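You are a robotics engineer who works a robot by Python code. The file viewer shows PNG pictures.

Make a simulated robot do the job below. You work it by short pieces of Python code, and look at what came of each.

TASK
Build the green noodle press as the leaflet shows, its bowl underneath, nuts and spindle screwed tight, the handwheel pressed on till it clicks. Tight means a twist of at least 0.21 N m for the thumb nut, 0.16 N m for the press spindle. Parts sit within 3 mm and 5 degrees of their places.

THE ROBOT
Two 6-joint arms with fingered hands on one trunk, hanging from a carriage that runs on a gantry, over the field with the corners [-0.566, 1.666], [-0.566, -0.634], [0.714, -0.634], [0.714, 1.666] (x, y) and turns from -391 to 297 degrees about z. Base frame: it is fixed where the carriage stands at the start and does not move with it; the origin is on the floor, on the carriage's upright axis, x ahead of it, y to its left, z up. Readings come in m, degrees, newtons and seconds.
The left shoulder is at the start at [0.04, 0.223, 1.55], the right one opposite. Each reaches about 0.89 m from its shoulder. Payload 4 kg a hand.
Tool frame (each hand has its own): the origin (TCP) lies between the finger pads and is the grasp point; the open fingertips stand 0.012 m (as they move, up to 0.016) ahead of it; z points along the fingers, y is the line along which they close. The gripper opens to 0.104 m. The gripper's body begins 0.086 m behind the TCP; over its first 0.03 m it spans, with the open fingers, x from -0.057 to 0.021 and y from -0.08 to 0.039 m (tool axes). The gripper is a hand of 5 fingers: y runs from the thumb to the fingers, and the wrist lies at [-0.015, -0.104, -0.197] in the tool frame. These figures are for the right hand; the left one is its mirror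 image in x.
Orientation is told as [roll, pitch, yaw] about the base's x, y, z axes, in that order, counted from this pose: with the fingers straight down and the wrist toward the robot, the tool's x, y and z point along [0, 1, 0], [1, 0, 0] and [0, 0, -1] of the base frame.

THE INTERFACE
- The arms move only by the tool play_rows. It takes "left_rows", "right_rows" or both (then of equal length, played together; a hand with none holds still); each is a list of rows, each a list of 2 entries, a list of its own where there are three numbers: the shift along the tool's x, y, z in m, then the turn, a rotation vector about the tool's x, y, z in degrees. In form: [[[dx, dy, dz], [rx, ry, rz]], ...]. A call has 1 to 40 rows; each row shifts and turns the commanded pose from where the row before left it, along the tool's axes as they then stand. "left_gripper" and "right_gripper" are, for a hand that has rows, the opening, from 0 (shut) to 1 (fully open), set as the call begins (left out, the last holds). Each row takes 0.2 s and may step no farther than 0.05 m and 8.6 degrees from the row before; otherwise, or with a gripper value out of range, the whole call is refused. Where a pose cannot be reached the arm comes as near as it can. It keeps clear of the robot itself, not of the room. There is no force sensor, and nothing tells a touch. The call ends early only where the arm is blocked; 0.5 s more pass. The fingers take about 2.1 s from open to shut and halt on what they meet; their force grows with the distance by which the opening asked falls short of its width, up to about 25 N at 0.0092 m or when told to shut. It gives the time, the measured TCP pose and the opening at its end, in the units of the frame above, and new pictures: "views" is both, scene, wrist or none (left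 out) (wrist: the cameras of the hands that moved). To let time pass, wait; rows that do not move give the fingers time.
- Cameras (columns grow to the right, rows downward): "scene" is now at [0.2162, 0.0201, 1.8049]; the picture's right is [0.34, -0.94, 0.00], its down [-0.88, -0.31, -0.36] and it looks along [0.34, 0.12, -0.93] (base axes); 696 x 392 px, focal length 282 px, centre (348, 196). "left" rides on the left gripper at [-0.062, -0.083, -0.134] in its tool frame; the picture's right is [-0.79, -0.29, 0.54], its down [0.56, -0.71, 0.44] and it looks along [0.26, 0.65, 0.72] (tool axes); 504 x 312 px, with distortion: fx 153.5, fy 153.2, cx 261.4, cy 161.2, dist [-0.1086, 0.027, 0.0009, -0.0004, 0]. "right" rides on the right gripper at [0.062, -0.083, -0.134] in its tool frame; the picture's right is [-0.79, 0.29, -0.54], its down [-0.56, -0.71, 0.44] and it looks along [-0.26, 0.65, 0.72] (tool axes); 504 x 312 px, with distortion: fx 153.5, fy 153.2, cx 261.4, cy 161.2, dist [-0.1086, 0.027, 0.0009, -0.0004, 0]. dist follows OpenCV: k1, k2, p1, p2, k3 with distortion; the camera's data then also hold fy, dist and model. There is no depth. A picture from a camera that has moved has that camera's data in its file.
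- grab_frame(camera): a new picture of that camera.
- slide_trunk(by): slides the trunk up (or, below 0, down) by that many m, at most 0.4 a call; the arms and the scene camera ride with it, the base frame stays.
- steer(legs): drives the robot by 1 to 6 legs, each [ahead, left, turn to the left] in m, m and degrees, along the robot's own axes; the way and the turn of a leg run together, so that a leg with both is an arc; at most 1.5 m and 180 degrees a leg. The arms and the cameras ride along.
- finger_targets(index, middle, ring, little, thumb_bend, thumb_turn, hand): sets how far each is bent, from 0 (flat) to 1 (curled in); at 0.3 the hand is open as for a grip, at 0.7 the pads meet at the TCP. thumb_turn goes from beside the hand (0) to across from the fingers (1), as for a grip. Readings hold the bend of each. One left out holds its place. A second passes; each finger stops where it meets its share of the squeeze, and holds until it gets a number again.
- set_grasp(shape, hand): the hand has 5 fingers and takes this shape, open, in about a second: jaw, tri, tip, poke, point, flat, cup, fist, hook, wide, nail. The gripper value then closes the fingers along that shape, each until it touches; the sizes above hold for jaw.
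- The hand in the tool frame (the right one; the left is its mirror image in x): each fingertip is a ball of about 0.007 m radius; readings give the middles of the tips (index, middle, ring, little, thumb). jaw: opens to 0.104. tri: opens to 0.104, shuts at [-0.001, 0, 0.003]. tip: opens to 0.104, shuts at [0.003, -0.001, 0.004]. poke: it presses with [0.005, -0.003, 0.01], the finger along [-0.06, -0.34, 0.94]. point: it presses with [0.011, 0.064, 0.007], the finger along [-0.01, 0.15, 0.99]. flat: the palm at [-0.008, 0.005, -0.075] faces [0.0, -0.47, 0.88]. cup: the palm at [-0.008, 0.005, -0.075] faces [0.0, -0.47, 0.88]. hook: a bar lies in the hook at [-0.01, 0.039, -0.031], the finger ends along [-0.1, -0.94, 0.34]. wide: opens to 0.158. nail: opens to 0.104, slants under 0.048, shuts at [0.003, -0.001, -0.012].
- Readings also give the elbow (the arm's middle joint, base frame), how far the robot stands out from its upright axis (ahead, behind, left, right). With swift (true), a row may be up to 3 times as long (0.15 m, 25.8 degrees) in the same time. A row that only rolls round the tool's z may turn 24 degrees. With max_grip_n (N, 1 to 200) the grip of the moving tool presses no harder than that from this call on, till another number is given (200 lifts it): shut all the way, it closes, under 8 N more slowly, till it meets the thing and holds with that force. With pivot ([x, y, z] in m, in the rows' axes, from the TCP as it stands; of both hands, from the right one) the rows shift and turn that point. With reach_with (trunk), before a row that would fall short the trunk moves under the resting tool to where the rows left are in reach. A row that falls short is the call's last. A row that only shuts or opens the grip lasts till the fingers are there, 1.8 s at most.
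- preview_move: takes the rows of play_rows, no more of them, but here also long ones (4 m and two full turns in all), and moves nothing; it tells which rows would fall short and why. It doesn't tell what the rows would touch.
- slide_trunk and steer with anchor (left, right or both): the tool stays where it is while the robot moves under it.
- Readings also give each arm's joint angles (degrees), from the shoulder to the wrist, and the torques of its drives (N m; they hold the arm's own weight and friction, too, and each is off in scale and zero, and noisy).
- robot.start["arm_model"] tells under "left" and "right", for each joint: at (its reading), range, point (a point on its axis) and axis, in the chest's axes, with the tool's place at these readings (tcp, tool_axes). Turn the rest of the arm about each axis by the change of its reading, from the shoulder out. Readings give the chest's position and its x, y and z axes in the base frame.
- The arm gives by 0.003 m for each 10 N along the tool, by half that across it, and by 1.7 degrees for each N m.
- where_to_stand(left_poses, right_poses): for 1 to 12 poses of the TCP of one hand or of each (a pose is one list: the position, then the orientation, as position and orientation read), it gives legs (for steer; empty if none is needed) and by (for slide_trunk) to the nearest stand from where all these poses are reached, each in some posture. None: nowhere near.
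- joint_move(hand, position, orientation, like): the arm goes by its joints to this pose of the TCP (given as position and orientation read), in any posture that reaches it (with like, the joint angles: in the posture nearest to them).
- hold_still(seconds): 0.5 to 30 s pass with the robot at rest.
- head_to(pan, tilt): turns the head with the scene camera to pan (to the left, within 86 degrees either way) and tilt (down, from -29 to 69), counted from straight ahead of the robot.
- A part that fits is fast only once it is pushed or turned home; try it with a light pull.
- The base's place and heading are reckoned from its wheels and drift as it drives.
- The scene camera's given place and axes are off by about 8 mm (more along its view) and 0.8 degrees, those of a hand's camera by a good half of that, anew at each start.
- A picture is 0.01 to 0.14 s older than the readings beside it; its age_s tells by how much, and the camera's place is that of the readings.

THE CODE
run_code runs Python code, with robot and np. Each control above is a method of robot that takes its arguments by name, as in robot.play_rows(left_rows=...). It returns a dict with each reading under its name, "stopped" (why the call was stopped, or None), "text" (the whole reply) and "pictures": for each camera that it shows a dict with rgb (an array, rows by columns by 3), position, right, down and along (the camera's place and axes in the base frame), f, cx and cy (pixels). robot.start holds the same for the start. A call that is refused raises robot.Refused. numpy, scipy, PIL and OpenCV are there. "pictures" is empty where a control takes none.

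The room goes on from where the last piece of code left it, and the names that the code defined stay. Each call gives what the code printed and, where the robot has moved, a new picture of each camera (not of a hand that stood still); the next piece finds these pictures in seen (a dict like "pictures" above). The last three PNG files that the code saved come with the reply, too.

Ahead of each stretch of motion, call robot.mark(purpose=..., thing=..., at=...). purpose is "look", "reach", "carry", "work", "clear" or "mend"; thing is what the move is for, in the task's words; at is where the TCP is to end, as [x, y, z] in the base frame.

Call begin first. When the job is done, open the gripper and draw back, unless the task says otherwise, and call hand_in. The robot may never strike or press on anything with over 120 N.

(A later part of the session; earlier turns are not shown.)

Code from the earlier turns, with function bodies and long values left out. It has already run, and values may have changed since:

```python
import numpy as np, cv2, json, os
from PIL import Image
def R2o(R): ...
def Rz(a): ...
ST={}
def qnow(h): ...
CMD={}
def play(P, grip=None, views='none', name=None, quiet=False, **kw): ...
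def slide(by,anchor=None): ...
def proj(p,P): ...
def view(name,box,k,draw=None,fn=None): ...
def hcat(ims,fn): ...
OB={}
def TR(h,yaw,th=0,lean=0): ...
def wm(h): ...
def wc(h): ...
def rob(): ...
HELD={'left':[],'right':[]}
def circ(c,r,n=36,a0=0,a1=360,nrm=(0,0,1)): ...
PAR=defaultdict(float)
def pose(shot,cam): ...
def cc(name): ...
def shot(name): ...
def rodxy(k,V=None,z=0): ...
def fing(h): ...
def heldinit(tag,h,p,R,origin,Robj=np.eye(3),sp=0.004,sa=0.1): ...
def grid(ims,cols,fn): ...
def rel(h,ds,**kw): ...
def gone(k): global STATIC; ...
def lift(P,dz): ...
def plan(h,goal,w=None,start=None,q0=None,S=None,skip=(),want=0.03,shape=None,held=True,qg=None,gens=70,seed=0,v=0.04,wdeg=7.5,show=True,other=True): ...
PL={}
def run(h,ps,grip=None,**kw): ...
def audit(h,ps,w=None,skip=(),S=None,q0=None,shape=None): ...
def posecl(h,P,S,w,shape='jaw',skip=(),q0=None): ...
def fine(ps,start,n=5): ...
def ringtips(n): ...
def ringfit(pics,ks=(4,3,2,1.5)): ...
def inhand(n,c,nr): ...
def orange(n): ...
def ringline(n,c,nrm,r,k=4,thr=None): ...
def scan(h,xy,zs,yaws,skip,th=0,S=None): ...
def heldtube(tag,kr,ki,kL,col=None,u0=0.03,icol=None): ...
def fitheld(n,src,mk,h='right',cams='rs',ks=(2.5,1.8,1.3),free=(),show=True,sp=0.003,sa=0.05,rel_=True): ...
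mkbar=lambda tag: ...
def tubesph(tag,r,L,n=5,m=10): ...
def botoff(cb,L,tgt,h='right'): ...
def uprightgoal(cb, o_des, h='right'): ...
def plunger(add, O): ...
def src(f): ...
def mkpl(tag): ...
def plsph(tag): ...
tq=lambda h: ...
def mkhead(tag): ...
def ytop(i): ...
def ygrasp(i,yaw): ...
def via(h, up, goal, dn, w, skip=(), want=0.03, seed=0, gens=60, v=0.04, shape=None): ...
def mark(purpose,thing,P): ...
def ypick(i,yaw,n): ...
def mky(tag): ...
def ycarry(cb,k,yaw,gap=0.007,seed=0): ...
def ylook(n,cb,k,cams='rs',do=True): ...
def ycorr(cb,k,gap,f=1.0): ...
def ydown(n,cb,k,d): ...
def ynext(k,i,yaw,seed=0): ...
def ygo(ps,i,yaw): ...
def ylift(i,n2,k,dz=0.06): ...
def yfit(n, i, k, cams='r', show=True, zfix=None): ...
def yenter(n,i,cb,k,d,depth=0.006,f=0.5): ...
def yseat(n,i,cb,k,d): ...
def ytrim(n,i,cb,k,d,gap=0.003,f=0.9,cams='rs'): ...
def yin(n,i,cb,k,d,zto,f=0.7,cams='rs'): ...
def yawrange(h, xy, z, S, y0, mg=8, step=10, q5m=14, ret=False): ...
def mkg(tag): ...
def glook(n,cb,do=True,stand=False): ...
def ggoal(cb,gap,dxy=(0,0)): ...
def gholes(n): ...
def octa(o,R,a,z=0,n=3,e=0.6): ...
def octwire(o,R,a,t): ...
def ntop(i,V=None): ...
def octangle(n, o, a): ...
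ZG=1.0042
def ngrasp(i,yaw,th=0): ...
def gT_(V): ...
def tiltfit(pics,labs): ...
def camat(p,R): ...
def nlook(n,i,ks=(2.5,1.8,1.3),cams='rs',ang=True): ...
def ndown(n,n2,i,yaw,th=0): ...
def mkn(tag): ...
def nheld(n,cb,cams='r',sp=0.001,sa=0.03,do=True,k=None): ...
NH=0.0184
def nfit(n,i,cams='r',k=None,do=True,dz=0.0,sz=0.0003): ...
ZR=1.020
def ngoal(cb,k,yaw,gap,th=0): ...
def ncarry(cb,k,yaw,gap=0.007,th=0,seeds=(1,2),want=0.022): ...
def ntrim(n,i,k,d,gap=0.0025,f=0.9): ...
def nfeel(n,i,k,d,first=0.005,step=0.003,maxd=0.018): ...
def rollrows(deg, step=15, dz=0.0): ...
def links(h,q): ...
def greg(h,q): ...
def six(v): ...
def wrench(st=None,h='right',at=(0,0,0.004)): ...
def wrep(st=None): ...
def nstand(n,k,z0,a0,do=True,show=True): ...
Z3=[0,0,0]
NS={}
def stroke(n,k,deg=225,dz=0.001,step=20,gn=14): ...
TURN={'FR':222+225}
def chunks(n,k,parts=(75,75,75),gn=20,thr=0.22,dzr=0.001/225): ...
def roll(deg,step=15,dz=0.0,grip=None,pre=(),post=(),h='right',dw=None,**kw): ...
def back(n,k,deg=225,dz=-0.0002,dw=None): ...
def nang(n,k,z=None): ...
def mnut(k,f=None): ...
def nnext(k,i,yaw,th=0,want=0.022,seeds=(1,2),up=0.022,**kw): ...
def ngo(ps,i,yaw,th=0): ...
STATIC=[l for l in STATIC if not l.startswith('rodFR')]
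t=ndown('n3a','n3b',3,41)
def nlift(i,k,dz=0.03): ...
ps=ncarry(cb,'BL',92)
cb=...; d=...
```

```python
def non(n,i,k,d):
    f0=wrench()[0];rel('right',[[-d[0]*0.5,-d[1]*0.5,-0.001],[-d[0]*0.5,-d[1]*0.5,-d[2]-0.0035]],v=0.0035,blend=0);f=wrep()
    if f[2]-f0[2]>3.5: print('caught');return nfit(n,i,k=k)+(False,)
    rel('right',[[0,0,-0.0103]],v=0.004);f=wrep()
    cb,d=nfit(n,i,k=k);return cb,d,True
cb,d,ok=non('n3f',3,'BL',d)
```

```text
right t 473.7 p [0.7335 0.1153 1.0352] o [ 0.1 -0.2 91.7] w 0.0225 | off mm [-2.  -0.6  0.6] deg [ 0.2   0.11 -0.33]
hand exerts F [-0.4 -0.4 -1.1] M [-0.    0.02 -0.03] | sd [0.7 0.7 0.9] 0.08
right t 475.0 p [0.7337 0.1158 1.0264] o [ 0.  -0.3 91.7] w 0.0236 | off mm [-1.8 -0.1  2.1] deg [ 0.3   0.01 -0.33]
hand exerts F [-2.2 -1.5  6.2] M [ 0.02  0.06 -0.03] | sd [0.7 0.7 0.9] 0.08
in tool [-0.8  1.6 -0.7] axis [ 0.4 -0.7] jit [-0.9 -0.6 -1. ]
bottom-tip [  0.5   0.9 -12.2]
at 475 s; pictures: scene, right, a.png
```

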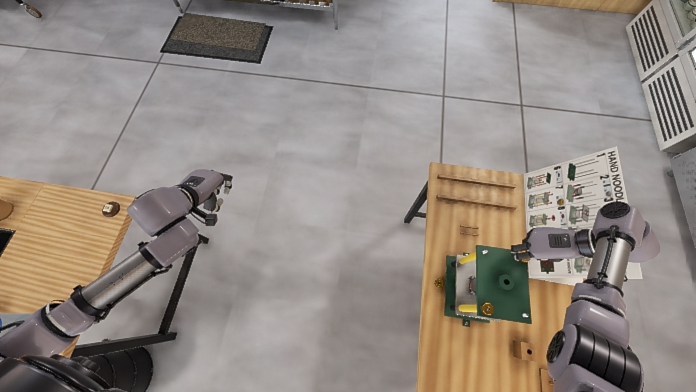

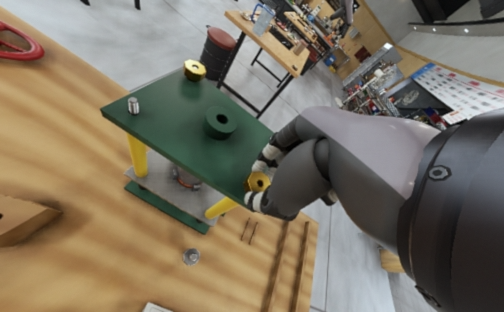

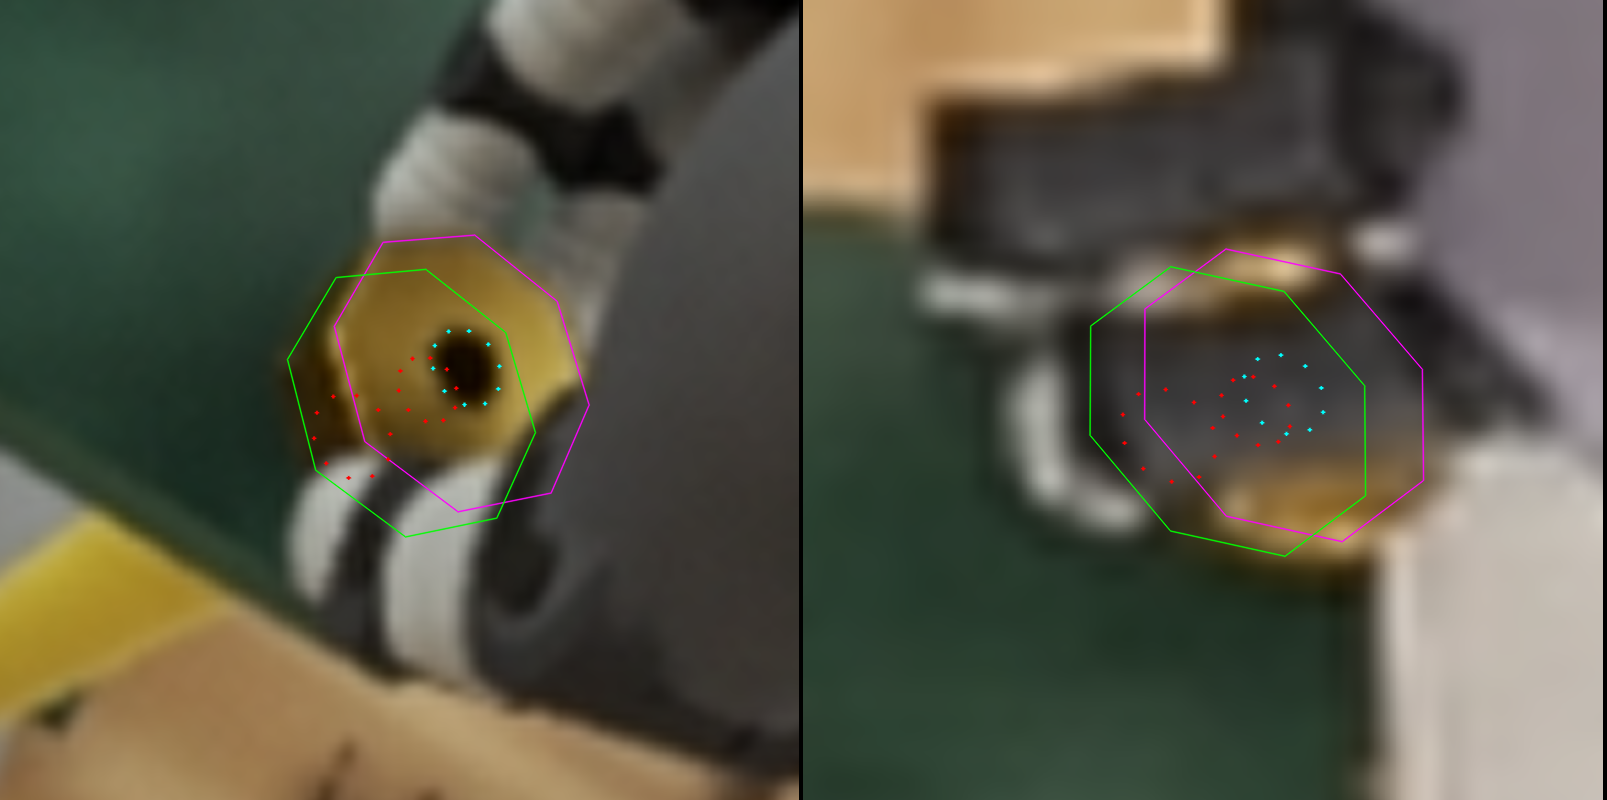

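```python
IDLE=lambda s:[[Z3,[0,0,0.2*s]],[Z3,[0,0,0.3*s]]]
def fwd(deg,dz,gn=None,step=22):
    if gn: roll(deg-0.5,step=step,dz=dz,grip=(0.017 if gn<25 else 0.008)/0.104,pre=IDLE(1)+([[Z3,[0,0,0.01]]] if gn>=25 else []),max_grip_n=gn)
    else: roll(deg,step=step,dz=dz)
def rev(n,k,deg,dz=0.0,dw=None):
    roll(-deg+0.5,step=23,dz=dz,grip=0.041/0.104,pre=IDLE(-1),dw=dw);shot(n)
    yw=R2o(wc('right')[1])[2];a_=nang(n,k,NS['z'])
    o,im=nstand(n,k,NS['z'],a_,do=False);NS['z']=o[2];NS['ims'].append(im);NS['t']=pose(n,'right')[1].T@(o-pose(n,'right')[0]);return o
def rundown(tagn,k,nmax,first=False,deg=225):
    for j in range(nmax):
        if first and j==0: fwd(deg,0.0002)
        else: fwd(deg,0.0008+np.clip(NS['t'][2]+0.0012,-0.001,0.001),gn=16)
        TURN[k]+=deg;f=wrep();m=mnut(k,f)
        if m>0.16: print('twist',m);return 'seat'
        NS['z']-=0.00078;NS['j']+=1
        R=wm('right')[1];dw=-(R@np.r_[f[:2],0])*0.00025;dw[2]=0
        rev('%sr%d'%(tagn,NS['j']),k,deg,dz=-min(0.002,max(0,f[2]-2.5)*0.0004),dw=dw)
        if NS['z']<1.0234: return 'near'
    return 'more'
mark('work','thumb nut',wc('right'))
TURN['BL']=0;NS.update(z=ZR+NH+d[2],j=0,ims=[])
st_=rundown('n3','BL',2,first=True);print(st_,TURN);hcat(NS['ims'][-3:],'a.png')
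```

```text
right t 477.8 p [0.7341 0.1162 1.0263] o [   0.2   -0.2 -133.4] w 0.0225 | off mm [-1.4  0.3  2.2] deg [-0.28 -0.01 -0.43]
hand exerts F [-1.1 -0.3  3. ] M [ 0.01 -0.    0.02] | sd [0.8 0.8 0.8] 0.08
right t 480.8 p [0.7316 0.1145 1.0233] o [-0.2 -0.1 91.7] w 0.0422 | off mm [-4.  -1.1 -1. ] deg [ 0.11 -0.2  -0.33]
nut top 1.0265 gap 3.9 in tool [-1.3  0.7 -3.4] flats rel. hand 3.5
right t 484.0 p [0.735  0.1176 1.0238] o [   0.2    0.1 -133.4] w 0.0233 | off mm [-0.6  2.  -0.7] deg [-0.06 -0.21 -0.43]
hand exerts F [1.2 3.5 0.4] M [ 0.06 -0.12  0.02] | sd [0.8 0.8 0.8] 0.08
right t 487.2 p [0.7337 0.1141 1.0225] o [-0.2 -0.1 91.6] w 0.0429 | off mm [-2.3 -2.4 -2. ] deg [ 0.11 -0.2  -0.43]
nut top 1.0253 gap 2.7 in tool [-0.4  0.6 -3.2] flats rel. hand 16.8
more {'FR': 1572, 'BL': 450}
at 487 s; pictures: scene, right, a.png
```

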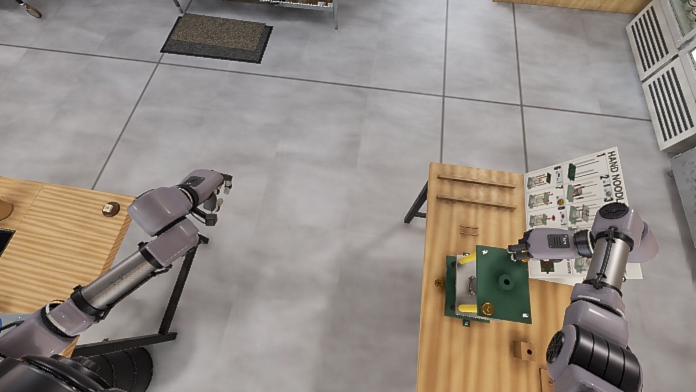

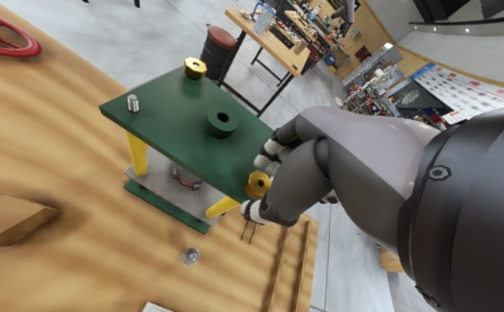

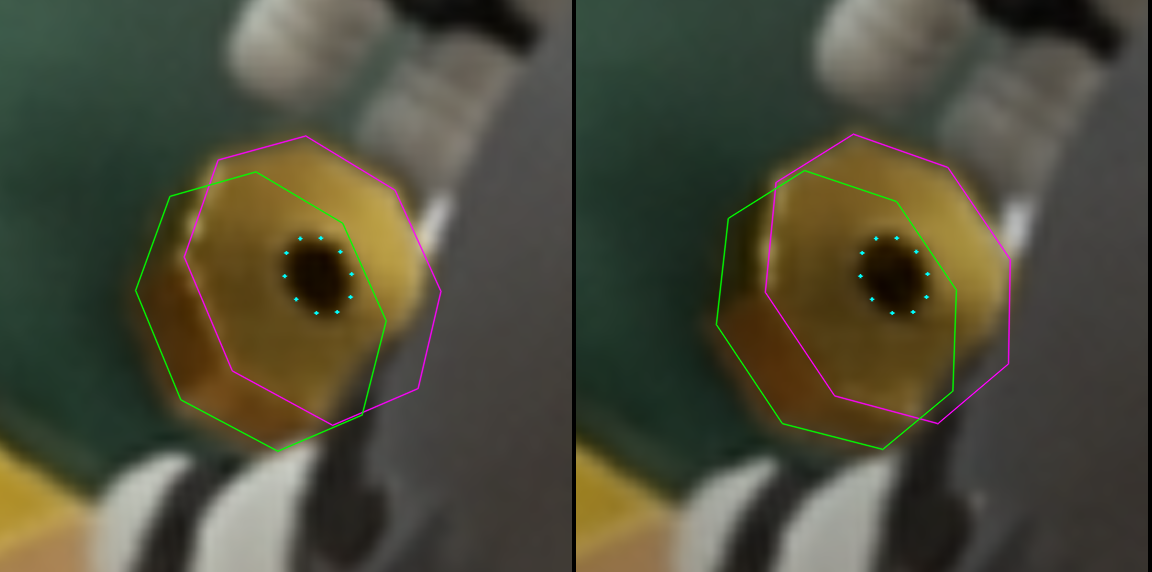

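```python
st_=rundown('n3','BL',3);print(st_,TURN);hcat(NS['ims'][-3:],'a.png')
```

```text
right t 490.4 p [0.7331 0.1163 1.024 ] o [   0.1   -0.2 -133.6] w 0.021 | off mm [-2.9 -0.2 -0.7] deg [-0.21  0.06 -0.63]
hand exerts F [-3.   2.2 -3.3] M [ 0.02 -0.09  0.  ] | sd [0.8 0.8 0.8] 0.08
right t 493.5 p [0.7341 0.1164 1.0236] o [ 0.  -0.3 91.7] w 0.041 | off mm [-2.8  0.  -1.1] deg [ 0.3   0.01 -0.33]
nut top 1.0247 gap 2.1 in tool [ 0.7 -0.6 -1.7] flats rel. hand -6.8
right t 496.8 p [0.7332 0.1186 1.0234] o [   0.1    0.  -133.7] w 0.0224 | off mm [-3.7  2.2 -1. ] deg [-0.07 -0.07 -0.73]
hand exerts F [ 3.3 -0.2  1.6] M [ 0.03 -0.1   0.1 ] | sd [0.8 0.8 0.8] 0.08
right t 499.9 p [0.7346 0.1156 1.0244] o [ 0.  -0.1 91.6] w 0.0424 | off mm [-1.7 -1.3 -0. ] deg [ 0.1   0.   -0.43]
nut top 1.0240 gap 1.4 in tool [ 0.3 -0.2 -1.3] flats rel. hand -20.9
right t 503.0 p [0.7346 0.1165 1.0228] o [   0.4   -0.2 -133.6] w 0.0238 | off mm [-1.7 -0.4 -1. ] deg [-0.42 -0.15 -0.63]
hand exerts F [0.1 0.2 0.7] M [ 0.05 -0.09  0.04] | sd [0.8 0.8 0.8] 0.08
right t 506.2 p [0.7333 0.1163 1.0226] o [-0.2  0.1 91.7] w 0.0422 | off mm [-3.  -0.6 -1.2] deg [-0.09 -0.2  -0.33]
nut top 1.0232 gap 0.6 in tool [-0.9 -0.6 -1.6] flats rel. hand -4.0
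near {'FR': 1572, 'BL': 1125}
at 506 s; pictures: scene, a.png
```

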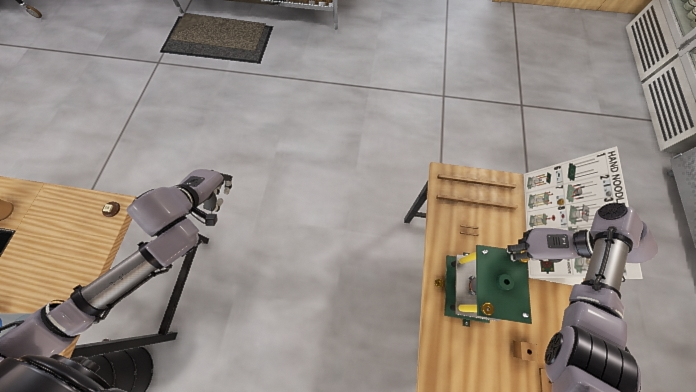

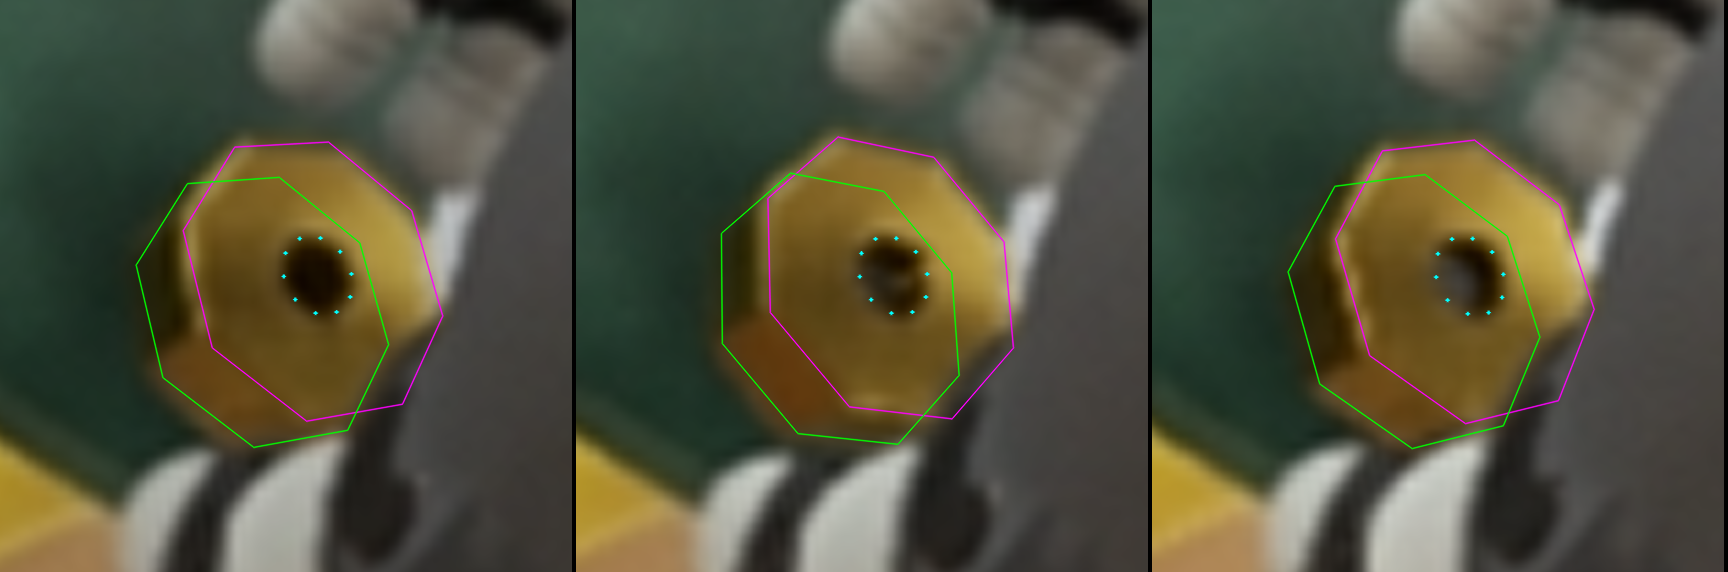

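```python
IDLE=lambda s:[[Z3,[0,0,0.1*s]],[Z3,[0,0,0.1*s]],[Z3,[0,0,0.3*s]]]
def finish(tagn,k,ymin,deg=225,goal=0.32,big=45):
    # the hand stands open at the start of a stroke
    used=0;hist=[];seated=False;closed=False
    while used<deg-1:
        s_=min(deg-used,(big if not seated else 11))
        fwd(s_,s_/360*0.00125*(0 if seated else 1),gn=None if closed else 200);closed=True;used+=s_;TURN[k]+=s_
        f=wrench()[0];m=mnut(k,f);hist.append(round(m,2));print('  used',used,'M %.2f'%m,'t6',ST['right_joint torques'][-1],'F',f[:3].round(1),'thumb x %.1f'%(ST['right_fingertips'][4][0]*1000))
        if m>0.17: seated=True
        if m>goal or (seated and sum(h_>0.17 for h_ in hist)>=4): break
    return hist,used
st_=rundown('n3','BL',1);print(st_,TURN,NS['z'])
if st_!='seat': hist,used=finish('n3','BL',-133)
shot('n3t');hcat([NS['ims'][-1],view('n3t_r',(230,155,290,215),9)],'a.png')
```

```text
right t 509.5 p [0.7331 0.1165 1.0223] o [   0.3    0.  -133.3] w 0.0207 | off mm [-3.2 -0.4 -1.1] deg [-0.21 -0.22 -0.33]
hand exerts F [ 1.3 -1.1 -1.2] M [ 0.08 -0.06  0.  ] | sd [0.8 0.8 0.8] 0.08
right t 512.9 p [0.7338 0.1167 1.0222] o [ 0.1  0.  91.6] w 0.0416 | off mm [-2.1 -0.3 -1.2] deg [-0.    0.1  -0.43]
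nut top 1.0228 gap 0.2 in tool [-0.  -0.7 -1. ] flats rel. hand 9.0
near {'FR': 1572, 'BL': 1350} 1.0227534347474523
right t 514.8 p [0.7336 0.1163 1.0224] o [ 0.2  0.  46.3] w 0.0155 | off mm [-2.3 -0.7 -0.8] deg [ 0.14  0.15 -0.72]
  used 45 M -0.00 t6 0.15 F [ 2.8  1.7 -2.6] thumb x -2.3
right t 515.8 p [0.7353 0.1153 1.0224] o [0.  0.  1.5] w 0.0161 | off mm [-0.6 -1.7 -0.7] deg [ 0.    0.   -0.52]
  used 90 M 0.06 t6 0.18 F [ 4.1 -1.5 -2.7] thumb x -0.7
right t 516.9 p [0.7334 0.1159 1.0227] o [  0.   -0.2 -43.7] w 0.0163 | off mm [-2.5 -1.1 -0.2] deg [-0.14 -0.15 -0.72]
  used 135 M 0.01 t6 0.11 F [ 3.  -3.2 -2. ] thumb x -0.1
right t 517.8 p [0.7331 0.1165 1.0235] o [  0.2  -0.2 -88.3] w 0.0164 | off mm [-2.8 -0.5  0.8] deg [-0.19 -0.21 -0.32]
  used 180 M 0.03 t6 0.07 F [ 0.5 -3.1 -2.6] thumb x -0.1
right t 518.7 p [0.7335 0.1165 1.0219] o [   0.5   -0.4 -133.5] w 0.0164 | off mm [-2.4 -0.5 -0.7] deg [-0.63 -0.09 -0.52]
  used 225 M 0.17 t6 0.09 F [ 1.  -2.3  0. ] thumb x -1.8
at 519 s; pictures: scene, right, a.png
```

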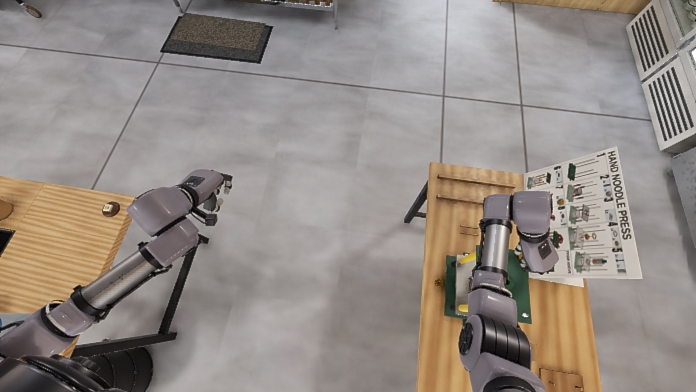

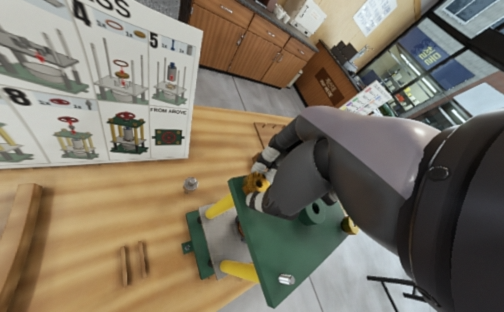

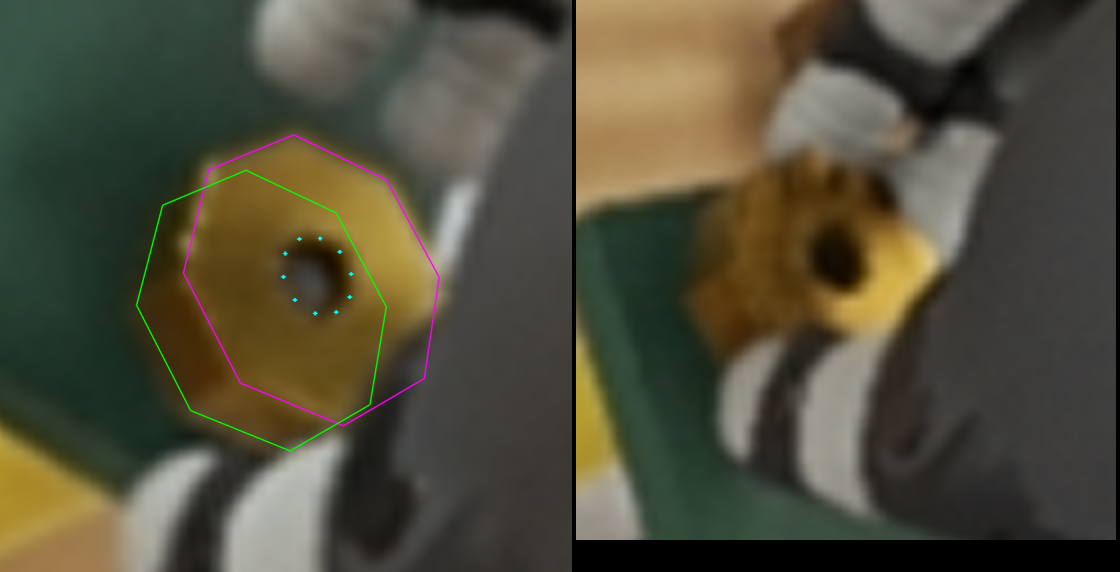

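```python
print(ST["right joints allow a turn about the tool's z of"],ST['right_joint angles'],posecl('right',(wc('right')[0],TR('right',-163)),rob(),0.02,'tri',skip=('rodBL',),q0=qnow('right')))
print(robot.preview_move(right_rows=rollrows(30))['text'][:200])
def tighten(k,nmax=3,goal=0.33,s_=10):
    for j in range(nmax):
        roll(s_,step=20);TURN[k]+=s_;f=wrench()[0];m=mnut(k,f);print('  M %.2f'%m,'t6',ST['right_joint torques'][-1],'F',f[:3].round(1),'thumb x %.1f'%(ST['right_fingertips'][4][0]*1000))
        shot('tt%s%d'%(k,TURN[k]));NS['ims'].append(view('tt%s%d_r'%(k,TURN[k]),(230,155,290,215),7))
        if m>goal: break
    hcat(NS['ims'][-(j+1):],'a.png');return m
if ST["right joints allow a turn about the tool's z of"][0]>=30: m=tighten('BL')
```

```text
[40.0, -240.0] [29.5, 1.1, 0.0, 51.4, -30.8, -100.6, 121.4] (array([  43.,    4.,   30.,  -16., -105.,  149.]), 0.0, 10, [(-0.001, 'gtop', 'held'), (0.0104, 'YSBL', 'held')])
every row is in reach
right fingertips at the last pose, as now bent (base frame): [[0.72, 0.105, 1.017], [0.717, 0.122, 1.019], [0.73, 0.143, 1.088], [0.728, 0.16, 1.093], [0.751, 0.123, 1.019]]
right t 519.3 p [0.7337 0.1163 1.0218] o [   0.2   -0.3 -143.2] w 0.0167 | off mm [-2.2 -0.7 -0.8] deg [-0.34  0.12 -0.22]
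  M 0.20 t6 0.12 F [ 0.8 -2.   0.5] thumb x -1.8
right t 520.0 p [0.7338 0.1162 1.0218] o [   0.3   -0.3 -153.3] w 0.0167 | off mm [-2.1 -0.8 -0.8] deg [-0.4   0.13 -0.32]
  M 0.20 t6 0.08 F [-0.  -1.7 -0.6] thumb x -2.8
right t 520.6 p [0.7337 0.1164 1.0219] o [   0.3   -0.1 -163.2] w 0.0159 | off mm [-2.2 -0.6 -0.7] deg [-0.32  0.01 -0.22]
  M 0.27 t6 0.2 F [ 0.4 -0.1 -1.2] thumb x -1.6
at 521 s; pictures: scene, right, a.png
```

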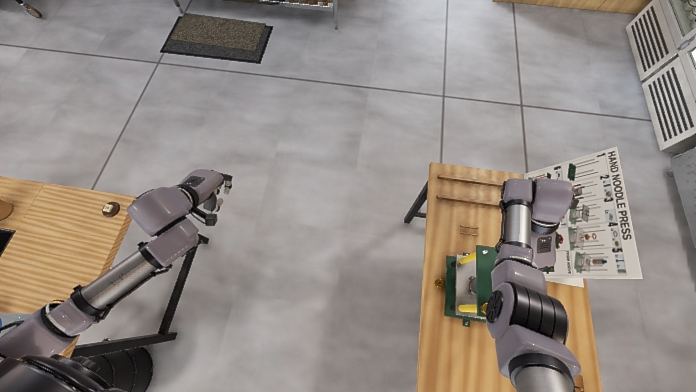

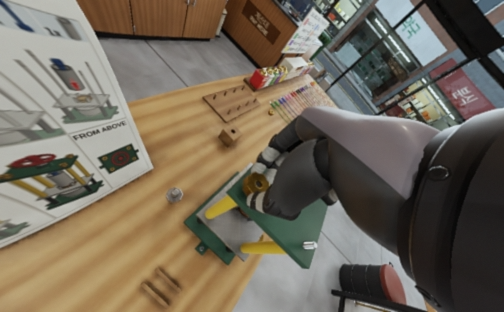

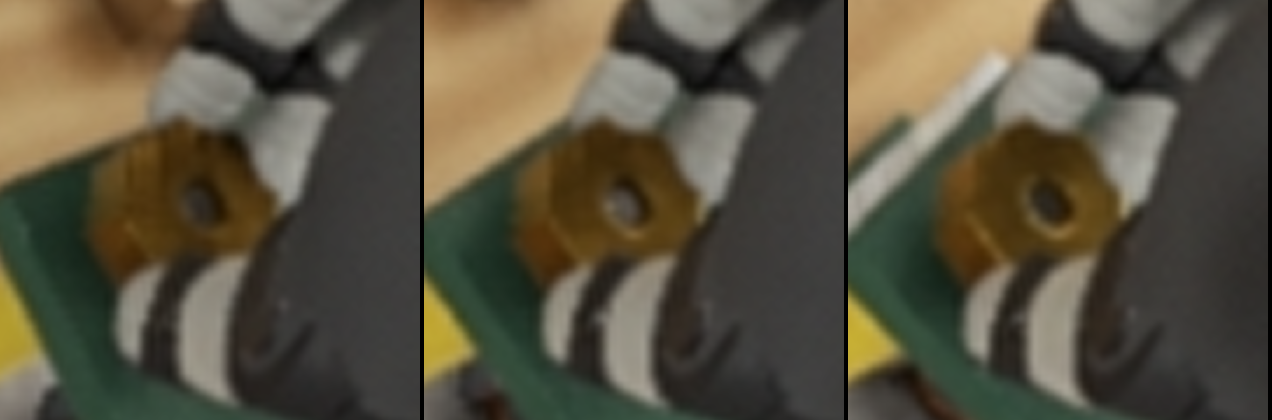

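```python
NS['z']=1.0222;rev('n3r8','BL',90)
play({'right':[CMD['right']]},0.008/0.104,max_grip_n=200);f0=wrep();print(mnut('BL',f0))
m=tighten('BL',5,0.34,12)
```

```text
right t 523.2 p [0.7334 0.1174 1.0225] o [ -0.1  -0.1 -73.5] w 0.0413 | off mm [-2.5  0.4 -0.1] deg [-0.12  0.07 -0.52]
nut top 1.0215 gap -1.1 in tool [-0.2  0.7 -1. ] flats rel. hand 14.4
right t 524.5 p [0.7325 0.1168 1.0212] o [  0.    0.  -73.4] w 0.021 | off mm [-3.4 -0.2 -1.4] deg [ 0.    0.   -0.42]
hand exerts F [-0.2  3.  -0.4] M [ 0.07  0.   -0.  ] | sd [0.8 1.2 1.1] 0.08
-0.00581796784725019
right t 525.2 p [0.7339 0.116  1.022 ] o [  0.3   0.1 -85.2] w 0.0178 | off mm [-2.  -1.  -0.6] deg [ 0.13 -0.29 -0.22]
  M 0.20 t6 0.14 F [-2.3  2.7 -2.7] thumb x -5.0
right t 525.9 p [0.7366 0.1159 1.0226] o [  0.4   0.  -97.3] w 0.0177 | off mm [ 0.7 -1.1  0. ] deg [-0.05 -0.4  -0.32]
  M 0.20 t6 0.07 F [-4.4  1.3 -2.1] thumb x 0.5
right t 526.5 p [0.7376 0.116  1.0221] o [   0.5   -0.1 -109.1] w 0.018 | off mm [ 1.7 -1.  -0.5] deg [-0.26 -0.44 -0.12]
  M 0.30 t6 0.08 F [-6.1  2.  -1.5] thumb x -1.0
right t 527.0 p [0.7363 0.1146 1.0218] o [   0.5   -0.3 -120.9] w 0.0187 | off mm [ 0.4 -2.4 -0.8] deg [-0.51 -0.27  0.08]
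  M 0.37 t6 0.08 F [-8.1  1.  -2.9] thumb x -2.3
at 527 s; pictures: scene, right, a.png
```

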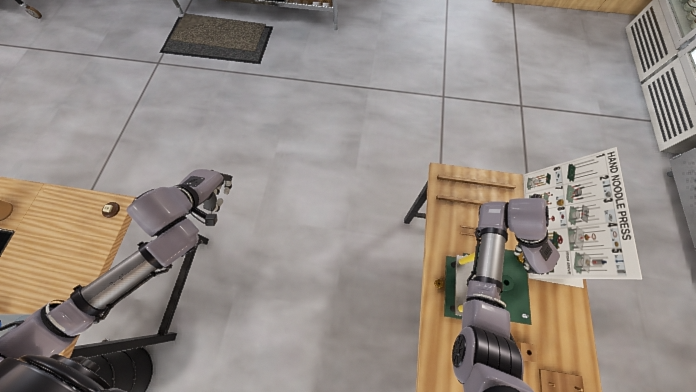

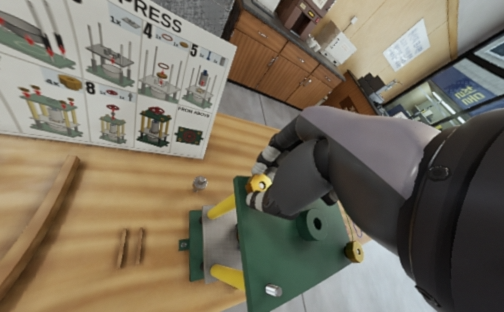

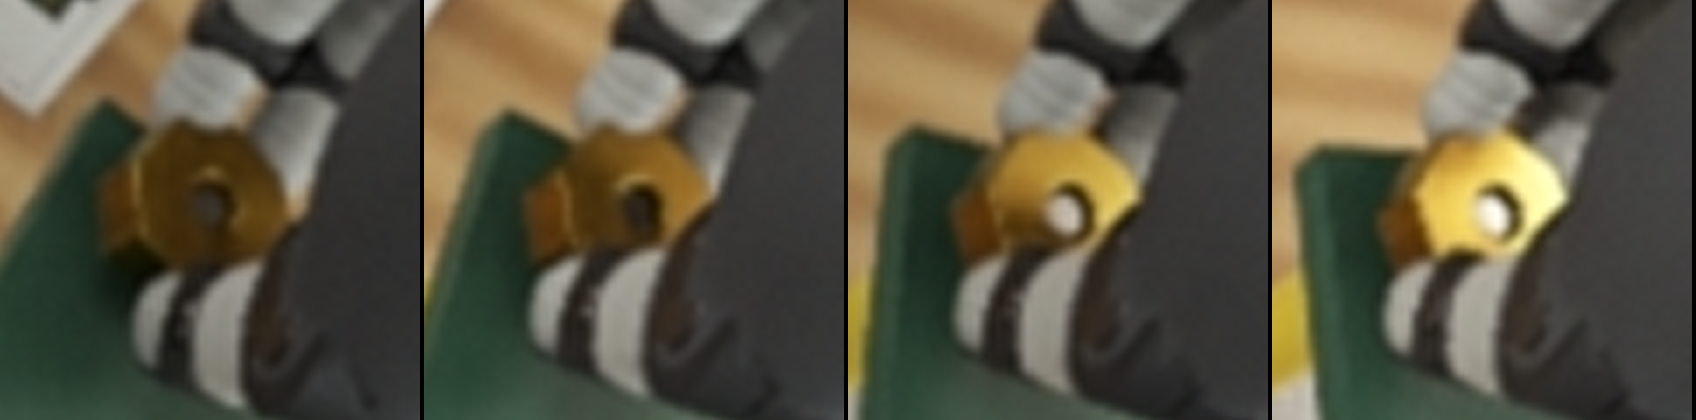

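```python
mark('clear','thumb nut',lift(wc('right'),0.022))
play({'right':[CMD['right']]},0.044/0.104);fing('right');wrep();shot('n3u')
def angscan(n,k,z=1.0222):
    o,im=nstand(n,k,z,nang(n,k,z),do=False);tg='S%s@%s'%(k,n);return np.degrees(PAR[tg+':a']),im
ims=[]
for n in('n3r6','n3r8','n3u'):
    a_,im=angscan(n,'BL');ims.append(im);print(n,(a_+22.5)%45-22.5)
hcat(ims,'a.png')
```

```text
right t 528.7 p [0.7326 0.1165 1.023 ] o [   0.    -0.2 -121.5] w 0.0456 | off mm [-3.3 -0.5  0.4] deg [-0.17  0.1  -0.52]
right w 0.0456 bend [0.53, 0.53, 0.95, 0.96, 0.52, 1.0] tips [[9.0, 29.1, 3.3], [-10.1, 30.0, 4.4], [0.1, -30.0, 2.5]]
hand exerts F [0.5 0.6 0.1] M [ 0.06 -0.04 -0.03] | sd [0.8 0.9 0.8] 0.08
nut top 1.0227 gap 0.1 in tool [-0.  -0.7 -1. ] flats rel. hand 9.4
n3r6 10.930563485171767
nut top 1.0215 gap -1.1 in tool [-0.2  0.7 -1. ] flats rel. hand -21.7
n3r8 -5.041924485050604
nut top 1.0222 gap -0.4 in tool [ 1.   0.4 -1.7] flats rel. hand 7.3
n3u 20.861833538441488
at 529 s; pictures: scene, right, a.png
```

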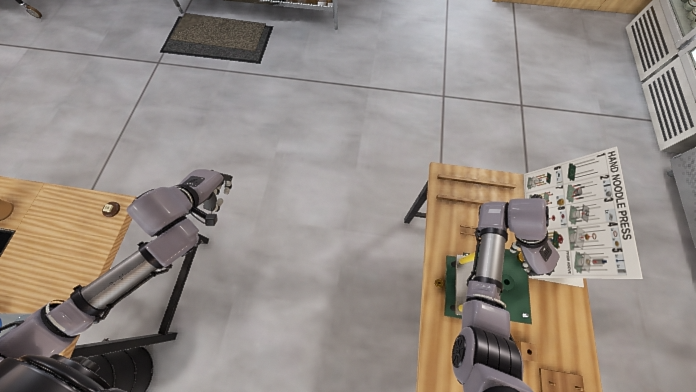

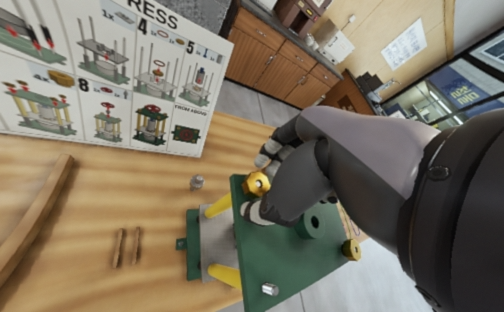

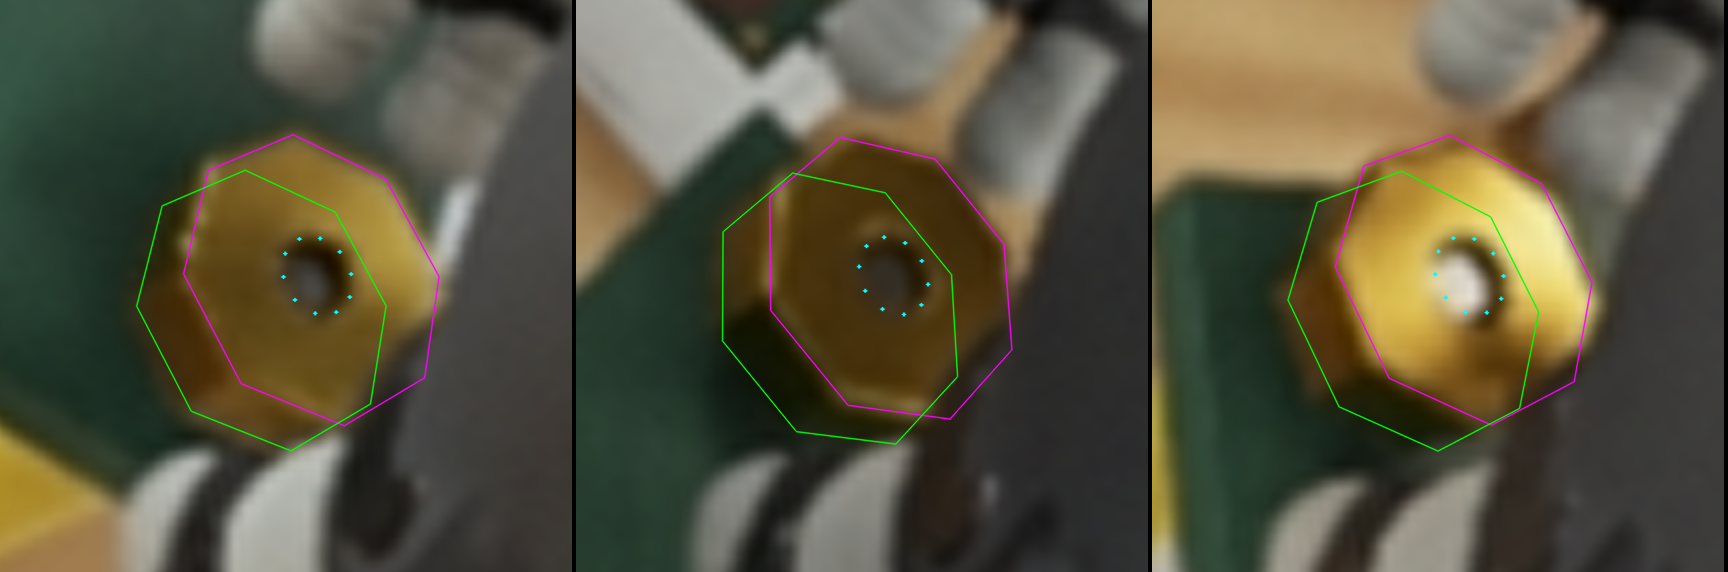

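```python
ims=[]
for n in('n2r7_r','n2t0_r','n2t1_r','n2t2_r','n3a_s','n3b_s','n3e_r','n3r8_r','n3u_r','n3u_s'):
    o=rodxy('FR',z=1.0222);a_=octangle(n,o,PAR['Na']-0.0002);cam=cc(n);uv=proj(cam,o[None])[0];r_=np.abs(proj(cam,circ(o,0.022,12)[0])-uv).max()
    t=view(n,(uv[0]-r_,uv[1]-r_,uv[0]+r_,uv[1]+r_),360/(2*r_),draw=[(octwire(o,Rz(a_),PAR['Na'],PAR['Nt'])[0][0],(255,0,255))]).copy();cv2.putText(t,'%s %.0f'%(n,a_),(2,14),0,0.5,(0,255,255),1);ims.append(t)
grid(ims,5,'a.png')
```

```text
at 529 s; pictures: a.png
```

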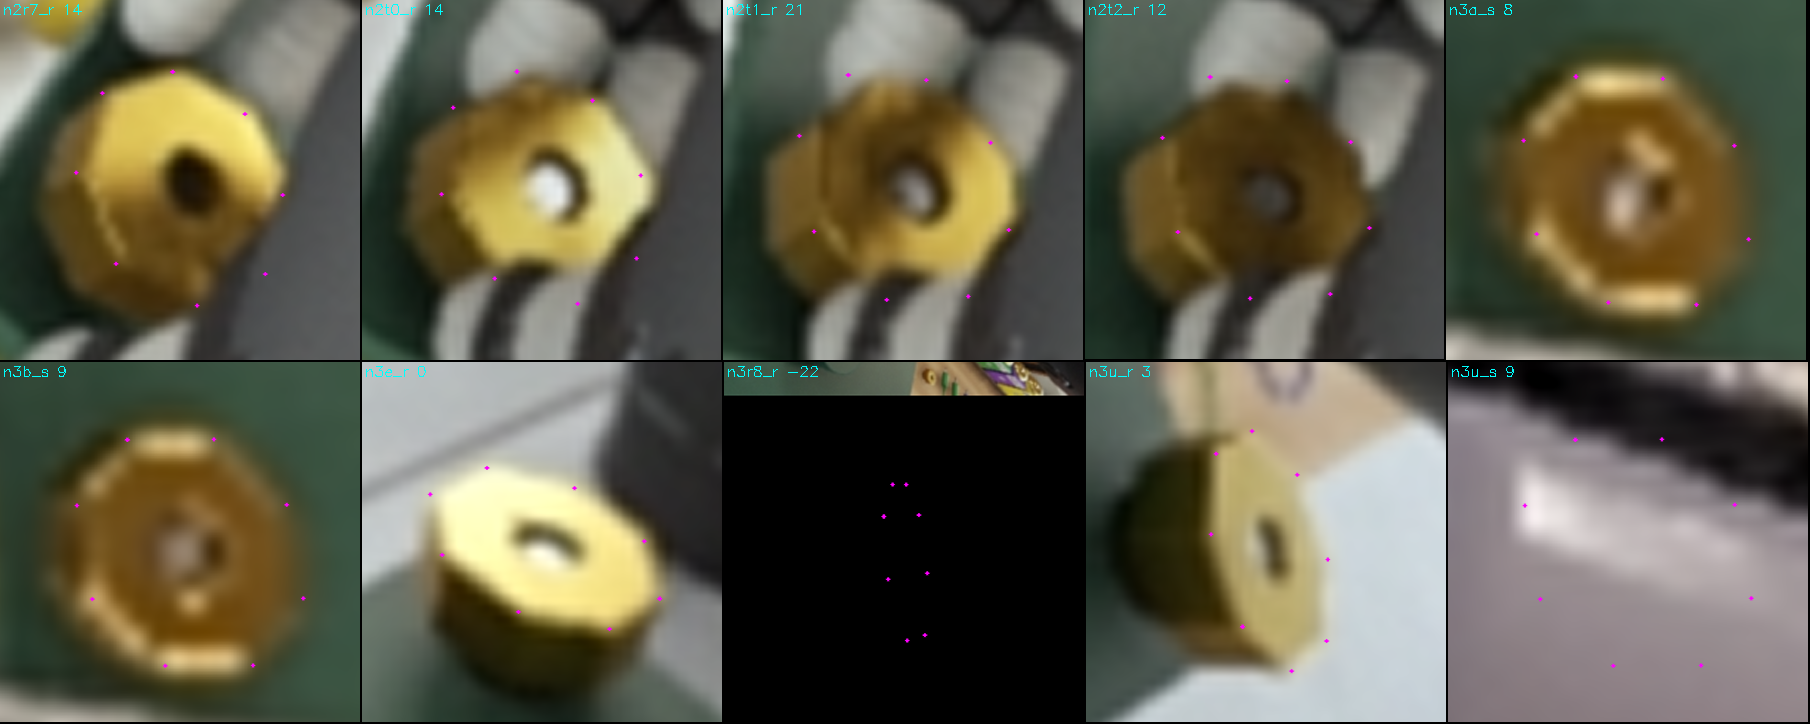

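```python
OB['nutBL']=('c',*rodxy('BL')[:2],0.015,ZG,ZG+NH);HELD['right']=[]
STATIC=[l for l in STATIC if not l.startswith('rodBL')]
print(np.degrees(PAR['N4a']),[octangle(n,ntop(4),PAR['Na']-0.0002) for n in('y4c_r','y4a_r','y3b_r','m8_r') ])
Slow=rob()+[0,0,0,-0.065]
for yw in(-161,-116): print(yw,posecl('right',ngrasp(4,yw),Slow,0.044,'tri',skip=('N4','table')))
gN=lift(ngrasp(4,-116),0.024+0.065);A=lift(wc('right'),0.022);c_=[]
for sd in (1,2):
    p_=plan('right',gN,w=0.044,start=A,want=0.025,gens=80,seed=sd,v=0.045,wdeg=8);c_.append((len(p_)+PL['right']['lack']*500,p_))
ps=[lift(wc('right'),0.009),A]+min(c_,key=lambda c:c[0])[1];audit('right',fine(ps,wc('right'),3)[4:],w=0.044)
for p,R in ps: print(p.round(3),R2o(R).round(0))
```

```text
18.503929731621255 [np.float64(9.0), np.float64(-15.0), np.float64(-22.5), np.float64(12.0)]
-161 (array([-25.,  29.,  52.,  13., -60., 145.]), 0.0, 27, [(0.0549, 'rack', 't0'), (0.0912, 'pins', 'thb')])
-116 (array([-36.,  26.,  53., -21., -34., 137.]), 0.0, 30, [(0.0309, 'rack', 'd0'), (0.0632, 'pins', 'd0')])
right plan rows 16 len 0.62 (direct 0.60) minclear 0.015 lack 0.002 margin 12 q5 -39 q [-41.  28.  62. -17. -39. 136.]
right plan rows 16 len 0.62 (direct 0.60) minclear 0.015 lack 0.001 margin 12 q5 -39 q [-41.  28.  62. -17. -39. 136.]
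right rows 50 err 0.0000 margin 12 jump 4 q5 -39 [-41.  28.  62. -17. -39. 136.] [(0.0122, 'nutBL', 't1'), (0.0217, 'rodBL', 't0'), (0.0241, 'gtop', 't4')]
[0.736 0.116 1.032] [   0.    0. -121.]
[0.736 0.116 1.045] [   0.    0. -121.]
[0.722 0.103 1.054] [   0.   -0. -122.]
[0.687 0.081 1.058] [   1.   -2. -124.]
[0.65  0.064 1.049] [   2.   -3. -124.]
[0.614 0.051 1.034] [   2.   -4. -124.]
[0.578 0.04  1.016] [   2.   -5. -124.]
[0.541 0.031 0.998] [   2.   -6. -123.]
[0.505 0.024 0.979] [   2.   -7. -122.]
[0.468 0.018 0.96 ] [   2.   -7. -121.]
[0.431 0.013 0.942] [   2.   -7. -121.]
[0.393 0.01  0.925] [   1.   -7. -120.]
[0.355 0.006 0.909] [   1.   -7. -119.]
[0.316 0.003 0.894] [   1.   -6. -118.]
[0.276 0.001 0.881] [   0.   -5. -118.]
[ 0.237 -0.002  0.868] [   0.   -3. -117.]
[ 0.198 -0.006  0.854] [  -0.   -1. -116.]
[ 0.183 -0.008  0.847] [   0.    0. -116.]
at 529 s; pictures: none, as the robot has not moved
```

```python
mark('reach','thumb nut',ngrasp(4,-116));run('right',ps);slide(-0.065)
t=nlook('n4a',4)
```

```text
right t 532.8 p [ 0.1794 -0.0037  0.8453] o [   0.     0.2 -116.4] w 0.0453 | off mm [-3.4  3.5 -1.9] deg [ 0.18 -0.09 -0.43]
left t 534.1 p [0.7503 0.94   1.0465] o [ 2.6  0.1 -1.3] w 0.0148 | off mm [0. 0. 0.] deg [0. 0. 0.]
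right t 534.1 p [ 0.1786 -0.0046  0.782 ] o [   0.     0.1 -116.5] w 0.0453 | off mm [0. 0. 0.] deg [0. 0. 0.]
chest [0.3187, 0.5888, 1.4843]
flats 19.5 had 18.5
n4a_r 39 med 0.41 jit [-0.7  1.4 -0.1] [0.   0.03 0.  ]
n4a_s 105 med 0.13 jit [ 0.2  0.2 -0. ] [ 0.01 -0.01  0.  ]
top in tool [ 5.2  1.9 22.3] flats 13.8 yaw [  -0.1    0.  -116.5]
at 534 s; pictures: scene, right, left, a.png
```

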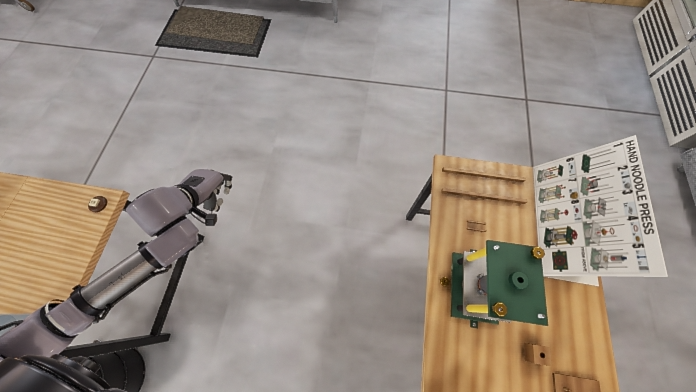

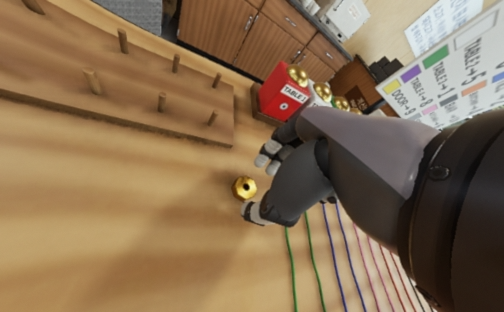

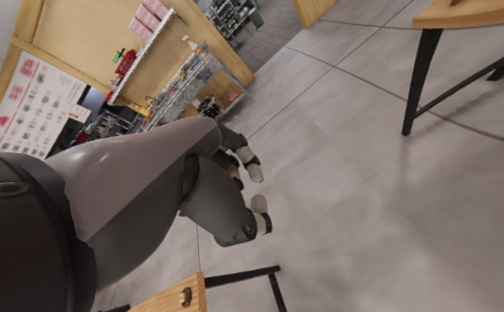

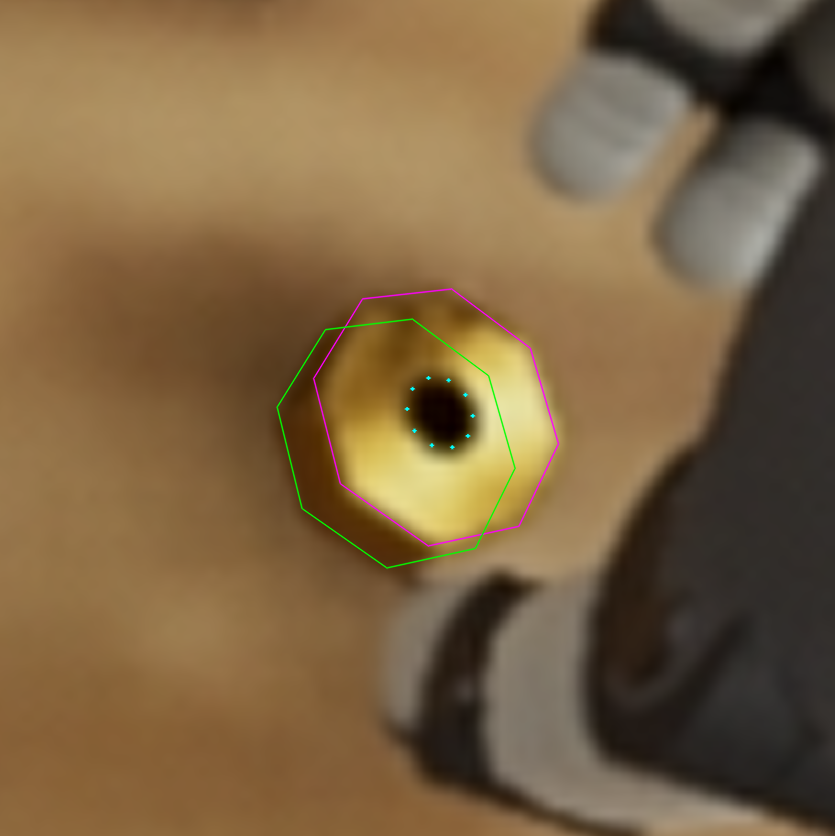

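```python
t=ndown('n4a','n4b',4,-118)
```

```text
right t 535.3 p [ 0.1845 -0.0075  0.7571] o [   0.     0.1 -117.7] w 0.0453 | off mm [ 1.1  1.1 -1.4] deg [0.09 0.06 0.28]
n4b_r 24 med 0.34 jit [-0.3  0.4 -0.2] [-0.    0.01 -0.  ]
n4b_s 110 med 0.13 jit [ 0.2  0.1 -0.1] [ 0.01 -0.    0.  ]
top in tool [-1.9  1.6 -1.8] flats 19.4 yaw [   0.     0.1 -117.7]
at 535 s; pictures: scene, right, a.png
```

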